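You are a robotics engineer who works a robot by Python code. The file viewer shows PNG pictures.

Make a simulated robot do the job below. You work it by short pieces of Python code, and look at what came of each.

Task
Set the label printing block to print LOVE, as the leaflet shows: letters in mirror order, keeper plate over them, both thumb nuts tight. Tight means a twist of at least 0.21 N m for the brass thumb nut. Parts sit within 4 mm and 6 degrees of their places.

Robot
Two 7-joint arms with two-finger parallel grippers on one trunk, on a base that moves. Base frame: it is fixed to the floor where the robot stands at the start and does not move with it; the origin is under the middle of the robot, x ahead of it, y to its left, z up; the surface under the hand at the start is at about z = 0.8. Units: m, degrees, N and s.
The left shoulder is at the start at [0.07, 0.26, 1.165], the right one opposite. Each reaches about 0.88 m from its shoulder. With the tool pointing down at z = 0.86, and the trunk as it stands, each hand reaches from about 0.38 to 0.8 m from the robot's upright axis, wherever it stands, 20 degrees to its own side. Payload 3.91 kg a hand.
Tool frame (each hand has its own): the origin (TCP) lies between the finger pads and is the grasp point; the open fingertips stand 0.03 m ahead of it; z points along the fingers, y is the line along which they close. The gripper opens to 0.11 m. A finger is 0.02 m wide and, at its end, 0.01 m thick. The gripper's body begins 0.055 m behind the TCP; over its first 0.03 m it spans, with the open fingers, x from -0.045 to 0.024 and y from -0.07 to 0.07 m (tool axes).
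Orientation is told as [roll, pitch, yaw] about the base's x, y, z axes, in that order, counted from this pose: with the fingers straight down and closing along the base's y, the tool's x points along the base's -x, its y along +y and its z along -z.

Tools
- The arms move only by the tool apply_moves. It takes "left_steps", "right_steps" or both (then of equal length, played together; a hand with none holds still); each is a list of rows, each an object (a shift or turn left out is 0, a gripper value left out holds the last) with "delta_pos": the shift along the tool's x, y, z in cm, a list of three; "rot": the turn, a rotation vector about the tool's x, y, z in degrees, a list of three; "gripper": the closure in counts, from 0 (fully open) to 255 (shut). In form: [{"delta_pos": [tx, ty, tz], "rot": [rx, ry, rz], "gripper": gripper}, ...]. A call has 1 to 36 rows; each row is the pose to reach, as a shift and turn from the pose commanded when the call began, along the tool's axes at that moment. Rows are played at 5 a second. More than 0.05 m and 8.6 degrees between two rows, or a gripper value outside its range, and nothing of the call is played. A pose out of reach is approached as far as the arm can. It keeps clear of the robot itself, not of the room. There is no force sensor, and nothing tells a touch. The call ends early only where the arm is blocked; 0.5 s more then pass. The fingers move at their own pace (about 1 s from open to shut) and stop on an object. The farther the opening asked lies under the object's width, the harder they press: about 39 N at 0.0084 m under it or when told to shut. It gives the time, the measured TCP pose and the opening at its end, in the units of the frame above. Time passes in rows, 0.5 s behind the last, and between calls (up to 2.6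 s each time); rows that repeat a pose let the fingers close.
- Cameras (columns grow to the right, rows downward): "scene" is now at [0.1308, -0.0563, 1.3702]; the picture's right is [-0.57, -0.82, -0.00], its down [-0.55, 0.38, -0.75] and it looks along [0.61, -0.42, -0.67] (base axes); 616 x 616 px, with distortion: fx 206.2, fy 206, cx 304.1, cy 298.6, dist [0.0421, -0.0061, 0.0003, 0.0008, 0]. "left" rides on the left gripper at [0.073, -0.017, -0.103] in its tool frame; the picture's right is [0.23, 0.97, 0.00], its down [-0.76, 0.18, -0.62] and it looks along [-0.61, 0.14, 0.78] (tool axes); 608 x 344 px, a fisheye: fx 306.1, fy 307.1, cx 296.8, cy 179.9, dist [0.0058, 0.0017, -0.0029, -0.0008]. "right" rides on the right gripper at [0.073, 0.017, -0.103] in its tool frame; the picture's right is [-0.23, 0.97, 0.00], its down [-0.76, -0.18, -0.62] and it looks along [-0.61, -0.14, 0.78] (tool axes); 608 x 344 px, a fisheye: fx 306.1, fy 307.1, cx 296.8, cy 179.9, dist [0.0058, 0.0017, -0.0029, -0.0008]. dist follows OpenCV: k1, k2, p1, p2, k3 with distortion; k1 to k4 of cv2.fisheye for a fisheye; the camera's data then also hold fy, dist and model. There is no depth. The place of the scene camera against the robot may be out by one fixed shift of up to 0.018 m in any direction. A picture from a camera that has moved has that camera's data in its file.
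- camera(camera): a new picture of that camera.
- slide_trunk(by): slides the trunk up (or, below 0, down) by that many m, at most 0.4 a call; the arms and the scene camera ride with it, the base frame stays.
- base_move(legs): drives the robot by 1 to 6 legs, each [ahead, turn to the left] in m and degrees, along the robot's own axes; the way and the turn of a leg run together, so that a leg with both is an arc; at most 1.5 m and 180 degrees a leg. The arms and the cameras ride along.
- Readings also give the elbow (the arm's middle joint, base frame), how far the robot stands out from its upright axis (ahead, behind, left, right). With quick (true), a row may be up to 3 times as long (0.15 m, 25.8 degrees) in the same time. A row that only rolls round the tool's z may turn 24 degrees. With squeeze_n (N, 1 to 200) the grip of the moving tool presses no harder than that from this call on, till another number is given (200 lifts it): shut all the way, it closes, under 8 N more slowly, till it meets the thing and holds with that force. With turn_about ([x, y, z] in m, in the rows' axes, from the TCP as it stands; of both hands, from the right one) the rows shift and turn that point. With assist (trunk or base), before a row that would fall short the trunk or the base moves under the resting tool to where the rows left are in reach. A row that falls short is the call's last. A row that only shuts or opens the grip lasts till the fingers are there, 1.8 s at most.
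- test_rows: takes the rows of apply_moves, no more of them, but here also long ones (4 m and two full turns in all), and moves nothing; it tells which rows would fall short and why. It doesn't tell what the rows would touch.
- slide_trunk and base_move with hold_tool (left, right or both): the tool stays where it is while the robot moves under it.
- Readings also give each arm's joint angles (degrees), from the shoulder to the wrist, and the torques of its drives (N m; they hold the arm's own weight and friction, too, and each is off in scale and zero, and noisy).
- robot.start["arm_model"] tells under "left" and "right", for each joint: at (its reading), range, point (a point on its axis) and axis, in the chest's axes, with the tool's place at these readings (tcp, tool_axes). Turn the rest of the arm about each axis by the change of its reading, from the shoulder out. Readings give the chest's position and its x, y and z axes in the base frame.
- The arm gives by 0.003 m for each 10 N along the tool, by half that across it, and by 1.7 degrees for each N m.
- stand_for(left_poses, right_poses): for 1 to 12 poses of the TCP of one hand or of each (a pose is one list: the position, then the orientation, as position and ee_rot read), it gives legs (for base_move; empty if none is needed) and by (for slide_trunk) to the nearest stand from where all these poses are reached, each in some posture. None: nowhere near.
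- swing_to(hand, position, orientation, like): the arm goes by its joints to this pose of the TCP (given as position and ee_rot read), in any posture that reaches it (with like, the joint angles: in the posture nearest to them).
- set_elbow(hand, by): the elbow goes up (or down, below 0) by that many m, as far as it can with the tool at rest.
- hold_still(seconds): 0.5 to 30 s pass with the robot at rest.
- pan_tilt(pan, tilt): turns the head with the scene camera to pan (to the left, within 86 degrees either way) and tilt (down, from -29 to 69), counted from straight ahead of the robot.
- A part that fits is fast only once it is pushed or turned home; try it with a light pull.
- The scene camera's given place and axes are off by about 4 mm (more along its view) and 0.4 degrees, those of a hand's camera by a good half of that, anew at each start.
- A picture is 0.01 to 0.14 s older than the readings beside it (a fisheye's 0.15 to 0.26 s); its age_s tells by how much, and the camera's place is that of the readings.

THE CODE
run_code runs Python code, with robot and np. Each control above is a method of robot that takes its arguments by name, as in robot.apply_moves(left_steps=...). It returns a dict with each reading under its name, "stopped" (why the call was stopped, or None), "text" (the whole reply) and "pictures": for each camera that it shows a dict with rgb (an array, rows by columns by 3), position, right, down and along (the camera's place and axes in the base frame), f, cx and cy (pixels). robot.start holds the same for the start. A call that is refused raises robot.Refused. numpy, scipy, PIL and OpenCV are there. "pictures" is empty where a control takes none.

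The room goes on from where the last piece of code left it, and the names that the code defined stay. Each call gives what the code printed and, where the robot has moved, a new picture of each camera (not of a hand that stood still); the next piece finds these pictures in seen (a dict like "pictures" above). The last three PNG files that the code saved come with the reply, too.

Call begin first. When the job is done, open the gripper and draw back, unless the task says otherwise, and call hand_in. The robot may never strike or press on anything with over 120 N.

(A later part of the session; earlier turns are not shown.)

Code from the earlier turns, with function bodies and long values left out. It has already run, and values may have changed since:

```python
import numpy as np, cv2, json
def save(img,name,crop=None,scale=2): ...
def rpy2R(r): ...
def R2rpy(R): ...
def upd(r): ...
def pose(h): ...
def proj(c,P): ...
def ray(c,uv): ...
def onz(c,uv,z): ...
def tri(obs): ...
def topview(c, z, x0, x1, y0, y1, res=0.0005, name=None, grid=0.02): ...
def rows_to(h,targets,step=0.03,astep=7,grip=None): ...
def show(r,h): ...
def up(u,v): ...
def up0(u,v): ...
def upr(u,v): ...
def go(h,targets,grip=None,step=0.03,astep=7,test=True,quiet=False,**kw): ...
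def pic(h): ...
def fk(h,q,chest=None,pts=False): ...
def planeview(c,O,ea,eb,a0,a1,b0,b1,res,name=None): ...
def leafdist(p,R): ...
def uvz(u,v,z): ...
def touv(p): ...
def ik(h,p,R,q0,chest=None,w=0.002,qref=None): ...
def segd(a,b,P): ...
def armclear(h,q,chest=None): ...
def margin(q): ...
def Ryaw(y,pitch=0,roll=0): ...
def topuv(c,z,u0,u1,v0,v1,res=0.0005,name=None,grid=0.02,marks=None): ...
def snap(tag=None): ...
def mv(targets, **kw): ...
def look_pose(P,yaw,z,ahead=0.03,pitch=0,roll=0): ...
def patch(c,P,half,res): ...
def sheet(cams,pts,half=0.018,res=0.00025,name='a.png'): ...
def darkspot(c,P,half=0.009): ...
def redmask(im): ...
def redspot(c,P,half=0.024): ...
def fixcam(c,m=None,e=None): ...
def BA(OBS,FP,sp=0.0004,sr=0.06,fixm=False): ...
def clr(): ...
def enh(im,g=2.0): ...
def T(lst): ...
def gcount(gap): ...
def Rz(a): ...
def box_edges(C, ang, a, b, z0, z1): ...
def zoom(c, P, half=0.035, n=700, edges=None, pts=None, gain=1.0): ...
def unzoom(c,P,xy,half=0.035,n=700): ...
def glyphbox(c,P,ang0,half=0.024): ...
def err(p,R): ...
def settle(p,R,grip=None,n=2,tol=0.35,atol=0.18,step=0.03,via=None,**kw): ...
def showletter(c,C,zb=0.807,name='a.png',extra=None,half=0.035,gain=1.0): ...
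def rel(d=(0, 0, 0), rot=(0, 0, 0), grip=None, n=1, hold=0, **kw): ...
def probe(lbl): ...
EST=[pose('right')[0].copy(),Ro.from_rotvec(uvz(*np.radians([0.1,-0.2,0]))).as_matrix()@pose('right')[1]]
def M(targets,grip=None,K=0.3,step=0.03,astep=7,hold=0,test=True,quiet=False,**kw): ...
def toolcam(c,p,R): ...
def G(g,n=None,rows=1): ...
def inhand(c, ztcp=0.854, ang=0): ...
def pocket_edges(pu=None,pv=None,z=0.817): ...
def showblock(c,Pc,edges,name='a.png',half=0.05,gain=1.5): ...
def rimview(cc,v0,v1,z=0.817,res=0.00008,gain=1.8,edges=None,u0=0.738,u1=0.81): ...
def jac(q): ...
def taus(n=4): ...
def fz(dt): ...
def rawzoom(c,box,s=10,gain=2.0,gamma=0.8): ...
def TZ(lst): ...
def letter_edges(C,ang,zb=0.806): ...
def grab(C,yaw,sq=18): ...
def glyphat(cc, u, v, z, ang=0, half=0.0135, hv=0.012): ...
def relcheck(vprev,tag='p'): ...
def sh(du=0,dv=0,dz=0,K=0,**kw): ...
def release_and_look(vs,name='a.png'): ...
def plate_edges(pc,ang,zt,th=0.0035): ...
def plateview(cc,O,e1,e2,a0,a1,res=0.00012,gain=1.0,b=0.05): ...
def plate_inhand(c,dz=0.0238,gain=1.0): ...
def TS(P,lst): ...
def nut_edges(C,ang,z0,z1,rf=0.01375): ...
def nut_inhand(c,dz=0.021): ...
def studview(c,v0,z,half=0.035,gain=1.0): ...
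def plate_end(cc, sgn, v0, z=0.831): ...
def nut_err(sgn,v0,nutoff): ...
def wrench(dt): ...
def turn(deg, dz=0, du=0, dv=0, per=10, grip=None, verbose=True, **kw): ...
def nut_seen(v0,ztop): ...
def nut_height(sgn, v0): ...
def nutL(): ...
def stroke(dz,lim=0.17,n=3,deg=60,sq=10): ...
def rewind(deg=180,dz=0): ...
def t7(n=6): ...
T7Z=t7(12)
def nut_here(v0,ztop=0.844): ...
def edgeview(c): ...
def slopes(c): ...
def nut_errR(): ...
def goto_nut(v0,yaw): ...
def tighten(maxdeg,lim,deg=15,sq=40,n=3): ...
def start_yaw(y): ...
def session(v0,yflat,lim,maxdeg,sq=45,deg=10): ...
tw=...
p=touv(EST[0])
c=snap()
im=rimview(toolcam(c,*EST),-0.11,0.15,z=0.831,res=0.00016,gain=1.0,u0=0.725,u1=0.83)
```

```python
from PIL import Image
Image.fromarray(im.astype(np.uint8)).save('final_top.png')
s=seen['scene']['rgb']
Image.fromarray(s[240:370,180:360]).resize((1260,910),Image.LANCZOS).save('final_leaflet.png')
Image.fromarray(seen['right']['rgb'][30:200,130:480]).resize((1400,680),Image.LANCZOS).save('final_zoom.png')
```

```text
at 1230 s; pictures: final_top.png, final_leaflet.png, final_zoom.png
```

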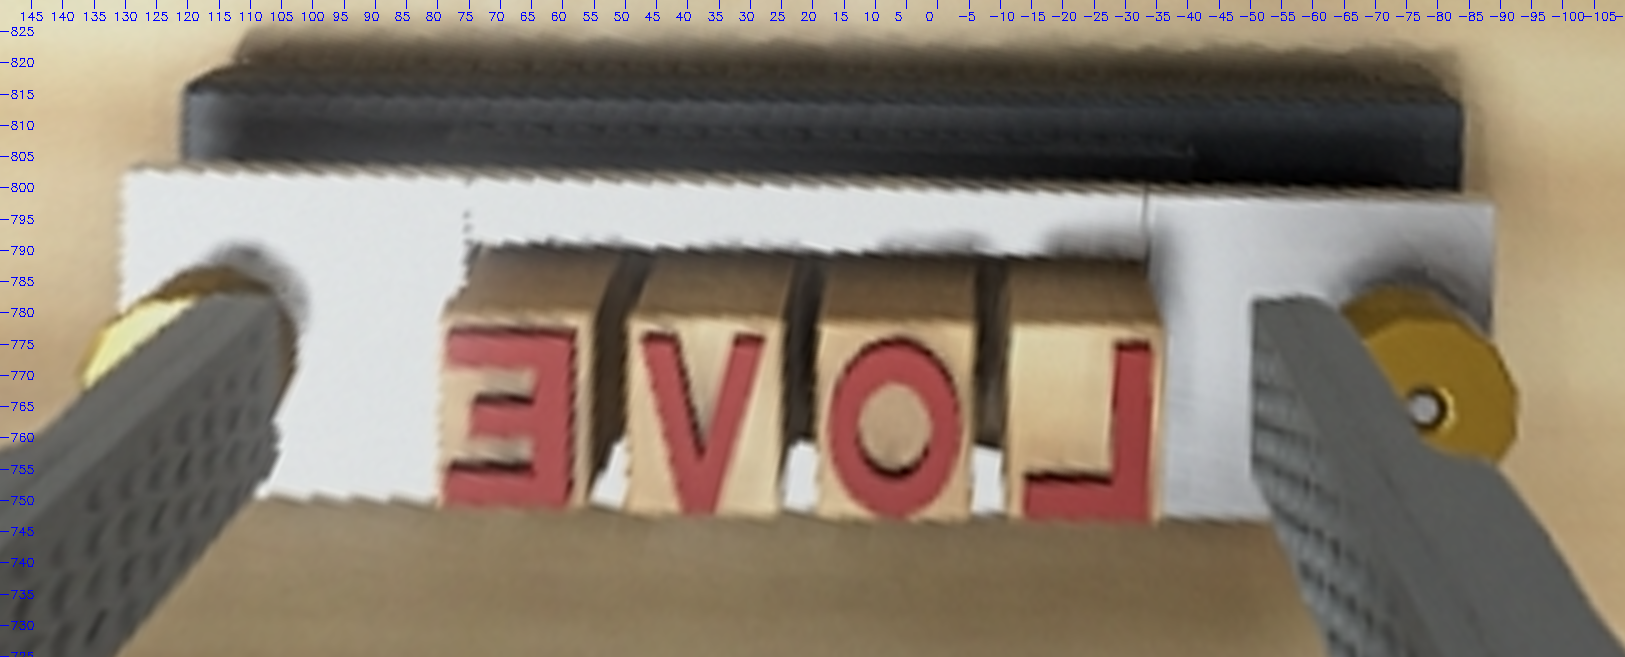

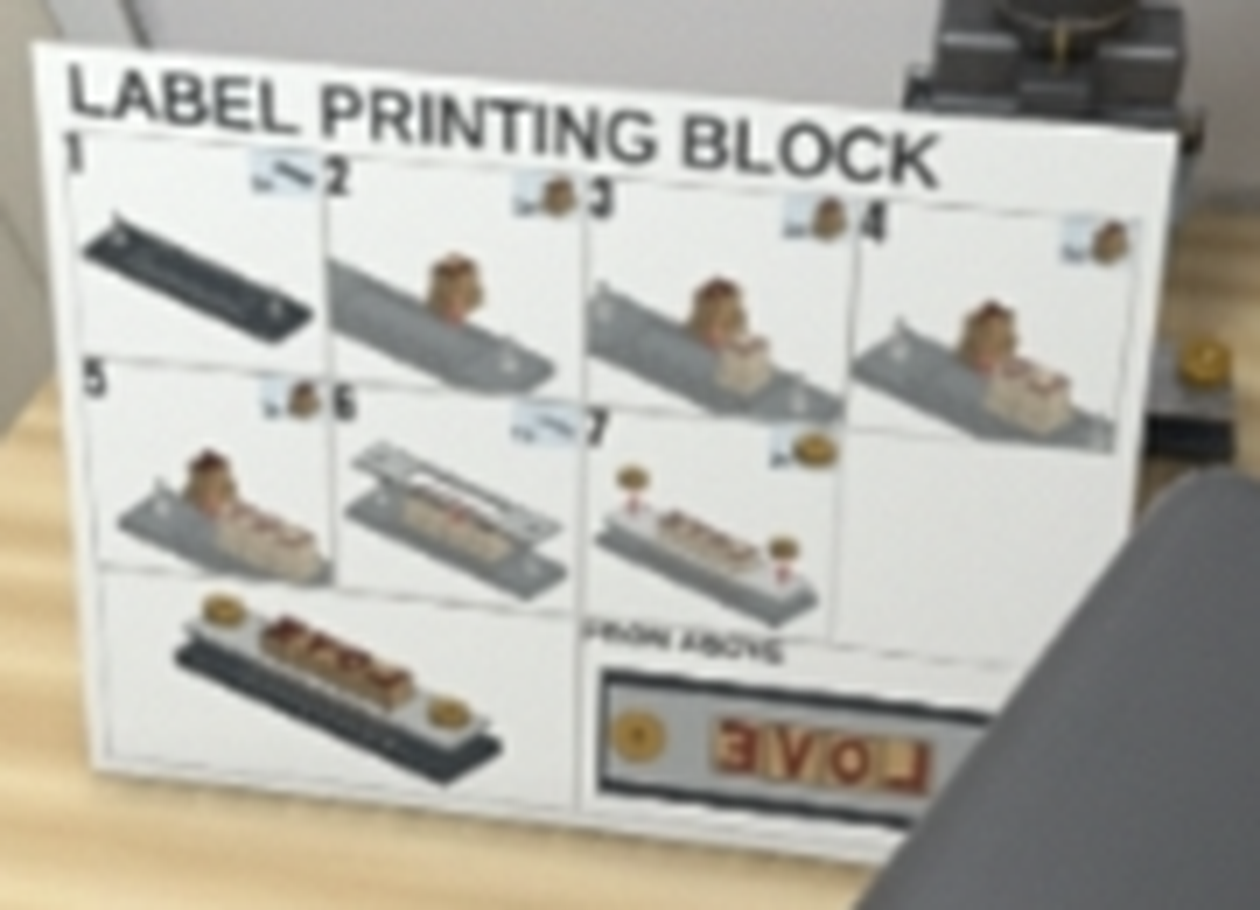

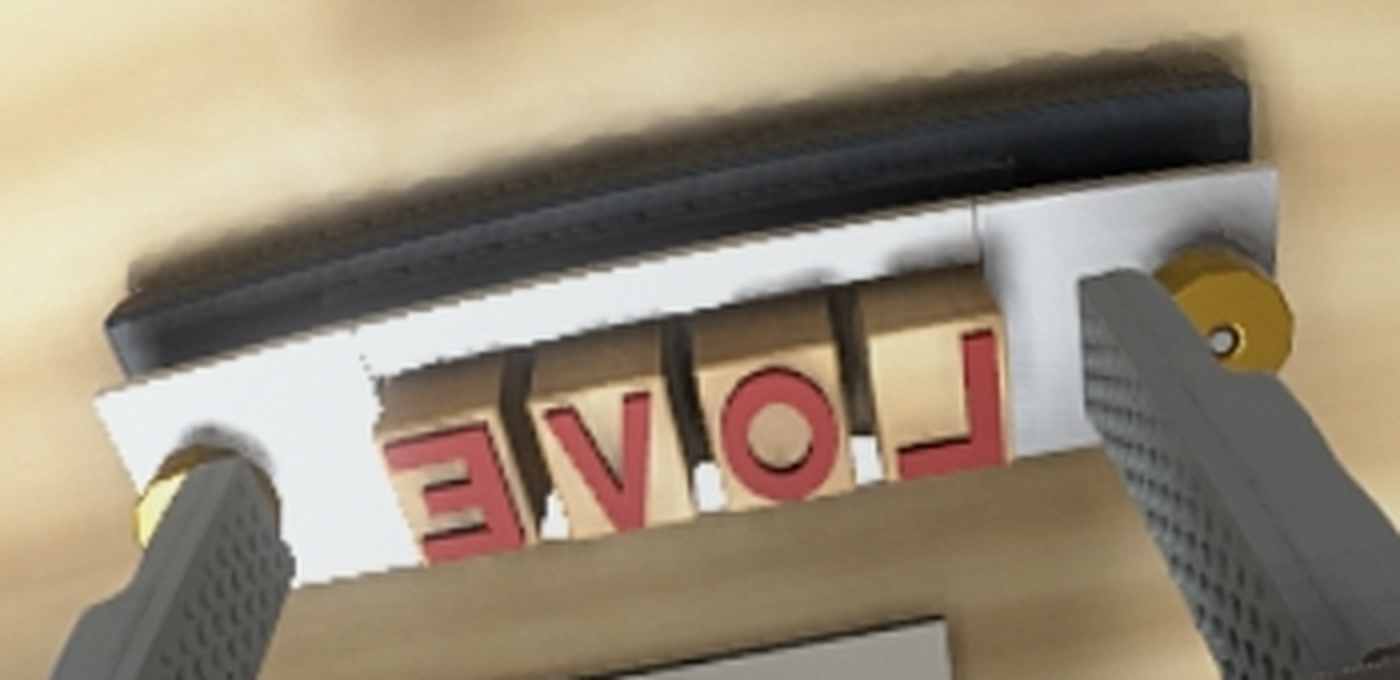

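```python
views=[]
for v in (0.085,-0.045):
    M([(uvz(0.80,v,0.935),Ryaw(165.4))],quiet=True);clr()
    upd(robot.hold_still(seconds=1.0))
    c=toolcam(snap(),*EST);views.append(c)
    im=rimview(c,-0.11,0.15,z=0.831,res=0.00016,gain=1.0,u0=0.725,u1=0.83)
    Image.fromarray(im.astype(np.uint8)).save('st_%d.png'%len(views))
    print(touv(np.array(c['position'])))
```

```text
leaflet clearance of axes: upper 0.211 fore 0.183 wrist 0.157 hand 0.145 cam 0.226 elbow [ 0.717 -0.123  1.293] j5 [0.777 0.084 1.202]
[0.87794781 0.06559411 1.04197639]
   leaflet clearance of axes: upper 0.248 fore 0.187 wrist 0.158 hand 0.147 cam 0.230 elbow [ 0.689 -0.24   1.281] j5 [ 0.783 -0.042  1.201]
[ 0.87813644 -0.06411989  1.04176699]
at 1236 s; pictures: scene, right, st_2.png, st_4.png
```

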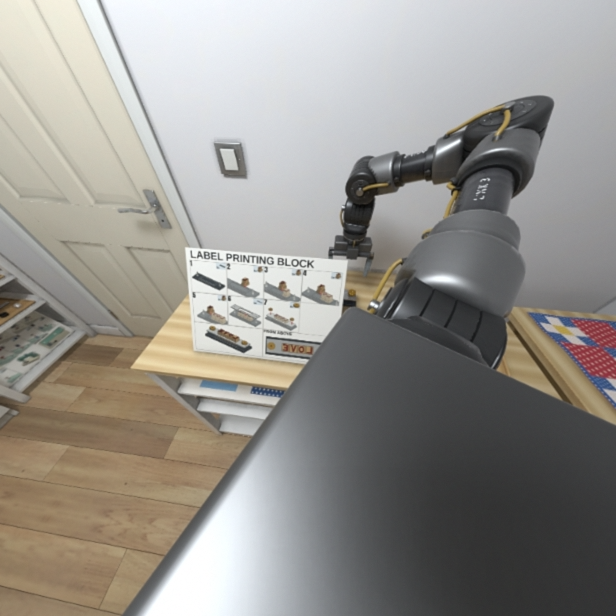

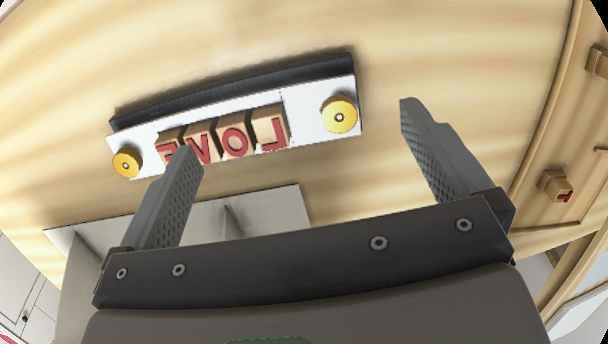

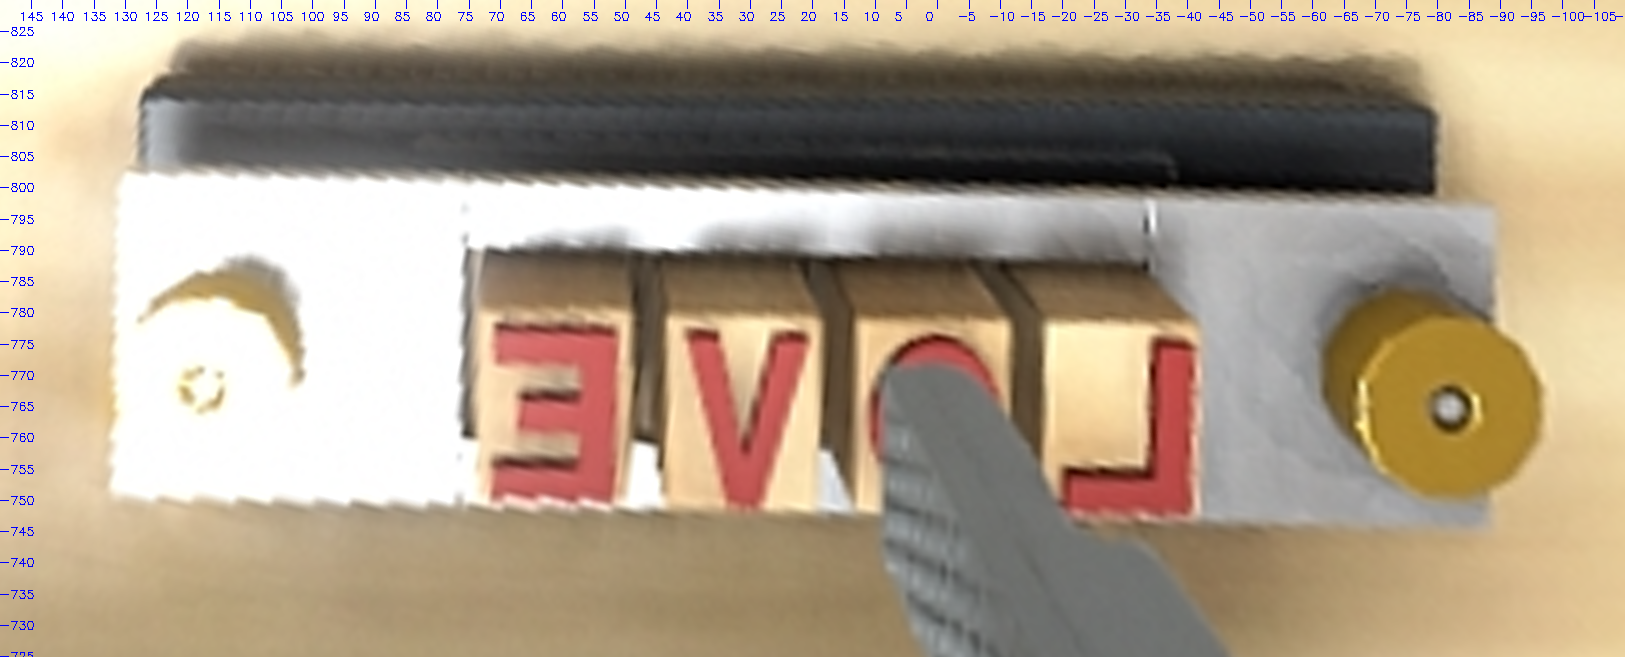

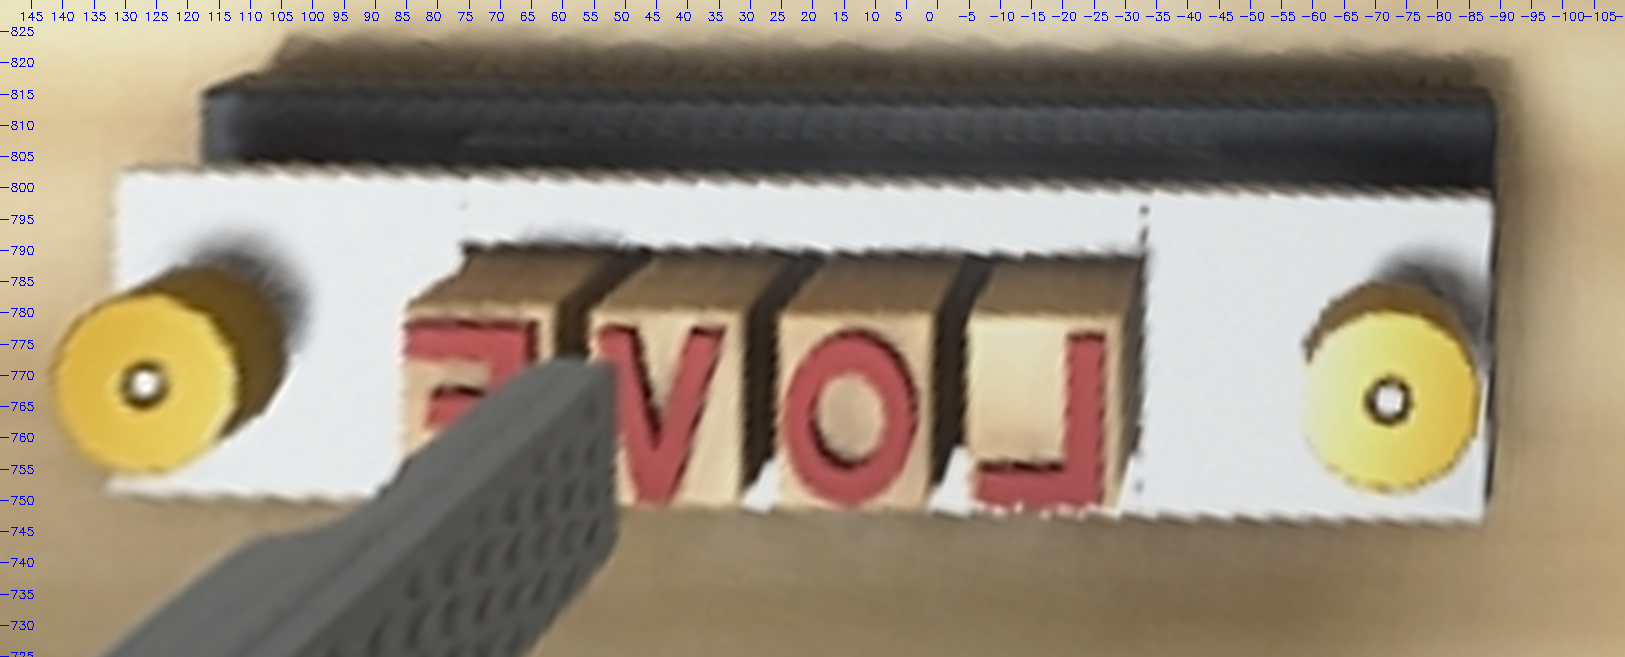

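```python
M([(uvz(0.785,-0.2,0.945),Ryaw(165.4))],grip=0);clr()
M([(uvz(0.70,-0.28,1.02),Ryaw(150))],grip=0);clr()
r=robot.hold_still(seconds=1.0);print(r['text'])
```

```text
at [ 0.7858 -0.2     0.947 ] e [0.8 0.  2. ] a [-0.   0.1  0.2] gap 0.1102 q [ 29. 125. -66. 110. -50.  18. -28.] tau [-0.59, 17.8, 5.12, -2.49, -0.15, -0.14, 0.08]
   leaflet clearance of axes: upper 0.296 fore 0.246 wrist 0.232 hand 0.221 cam 0.289 elbow [ 0.615 -0.308  1.342] j5 [ 0.765 -0.187  1.21 ]
at [ 0.7    -0.2789  1.0175] e [-0.   1.1 -2.5] a [-0.1   0.03  0.2 ] gap 0.1102 q [ 38. 145. -76. 121. -50.  24. -22.] tau [-5.86, 13.32, 4.87, -3.33, -0.16, 0.04, -0.01]
   leaflet clearance of axes: upper 0.311 fore 0.321 wrist 0.297 hand 0.261 cam 0.326 elbow [ 0.497 -0.35   1.403] j5 [ 0.675 -0.26   1.279]
time_s: 1239.8
left_position: [0.1828, 0.3485, 1.0814]
left_ee_rot: [-0.1, 0.2, 48.1]
left_finger_gap: 0.11
left_joint angles: [144.4, 28.6, -119.9, 138.0, -54.4, 31.0, -163.4]
left_joint torques: [10.6, -2.22, 4.43, -2.59, -0.3, 0.22, 0.08]
left_elbow: [-0.0314, 0.4384, 1.4386]
right_position: [0.607, -0.4462, 1.0177]
right_ee_rot: [0.1, 0.0, 150.2]
right_finger_gap: 0.1102
right_joint angles: [37.7, 145.0, -75.9, 121.3, -50.2, 23.6, -21.7]
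right_joint torques: [-5.46, 13.62, 4.68, -3.09, -0.01, -0.07, 0.05]
right_elbow: [0.3917, -0.4636, 1.4041]
trunk travel left (down, up): [-0.675, 0.265]
robot x, y, heading: [0.0927, -0.0521, 47.8]
stands out: [0.409, 0.284, 0.494, 0.751]
chest position: [0.0888, -0.0515, 1.1669]
chest axes: [[0.6696, 0.7428, 0.0], [-0.7428, 0.6696, 0.0], [0.0, 0.0, 1.0]]
head pan, tilt: [-55.0, 45.0]
at 1240 s; pictures: scene, right
```

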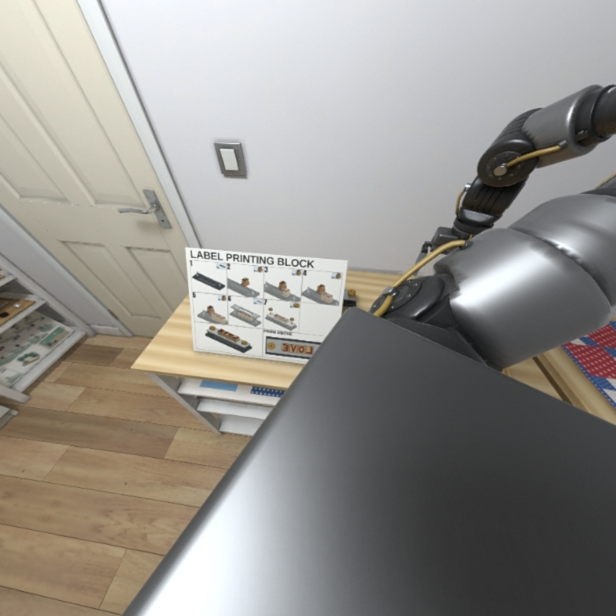

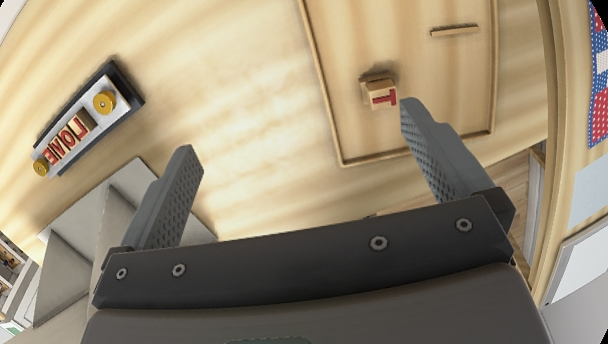

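Request:
hand_in()

```text
Handed in.
```

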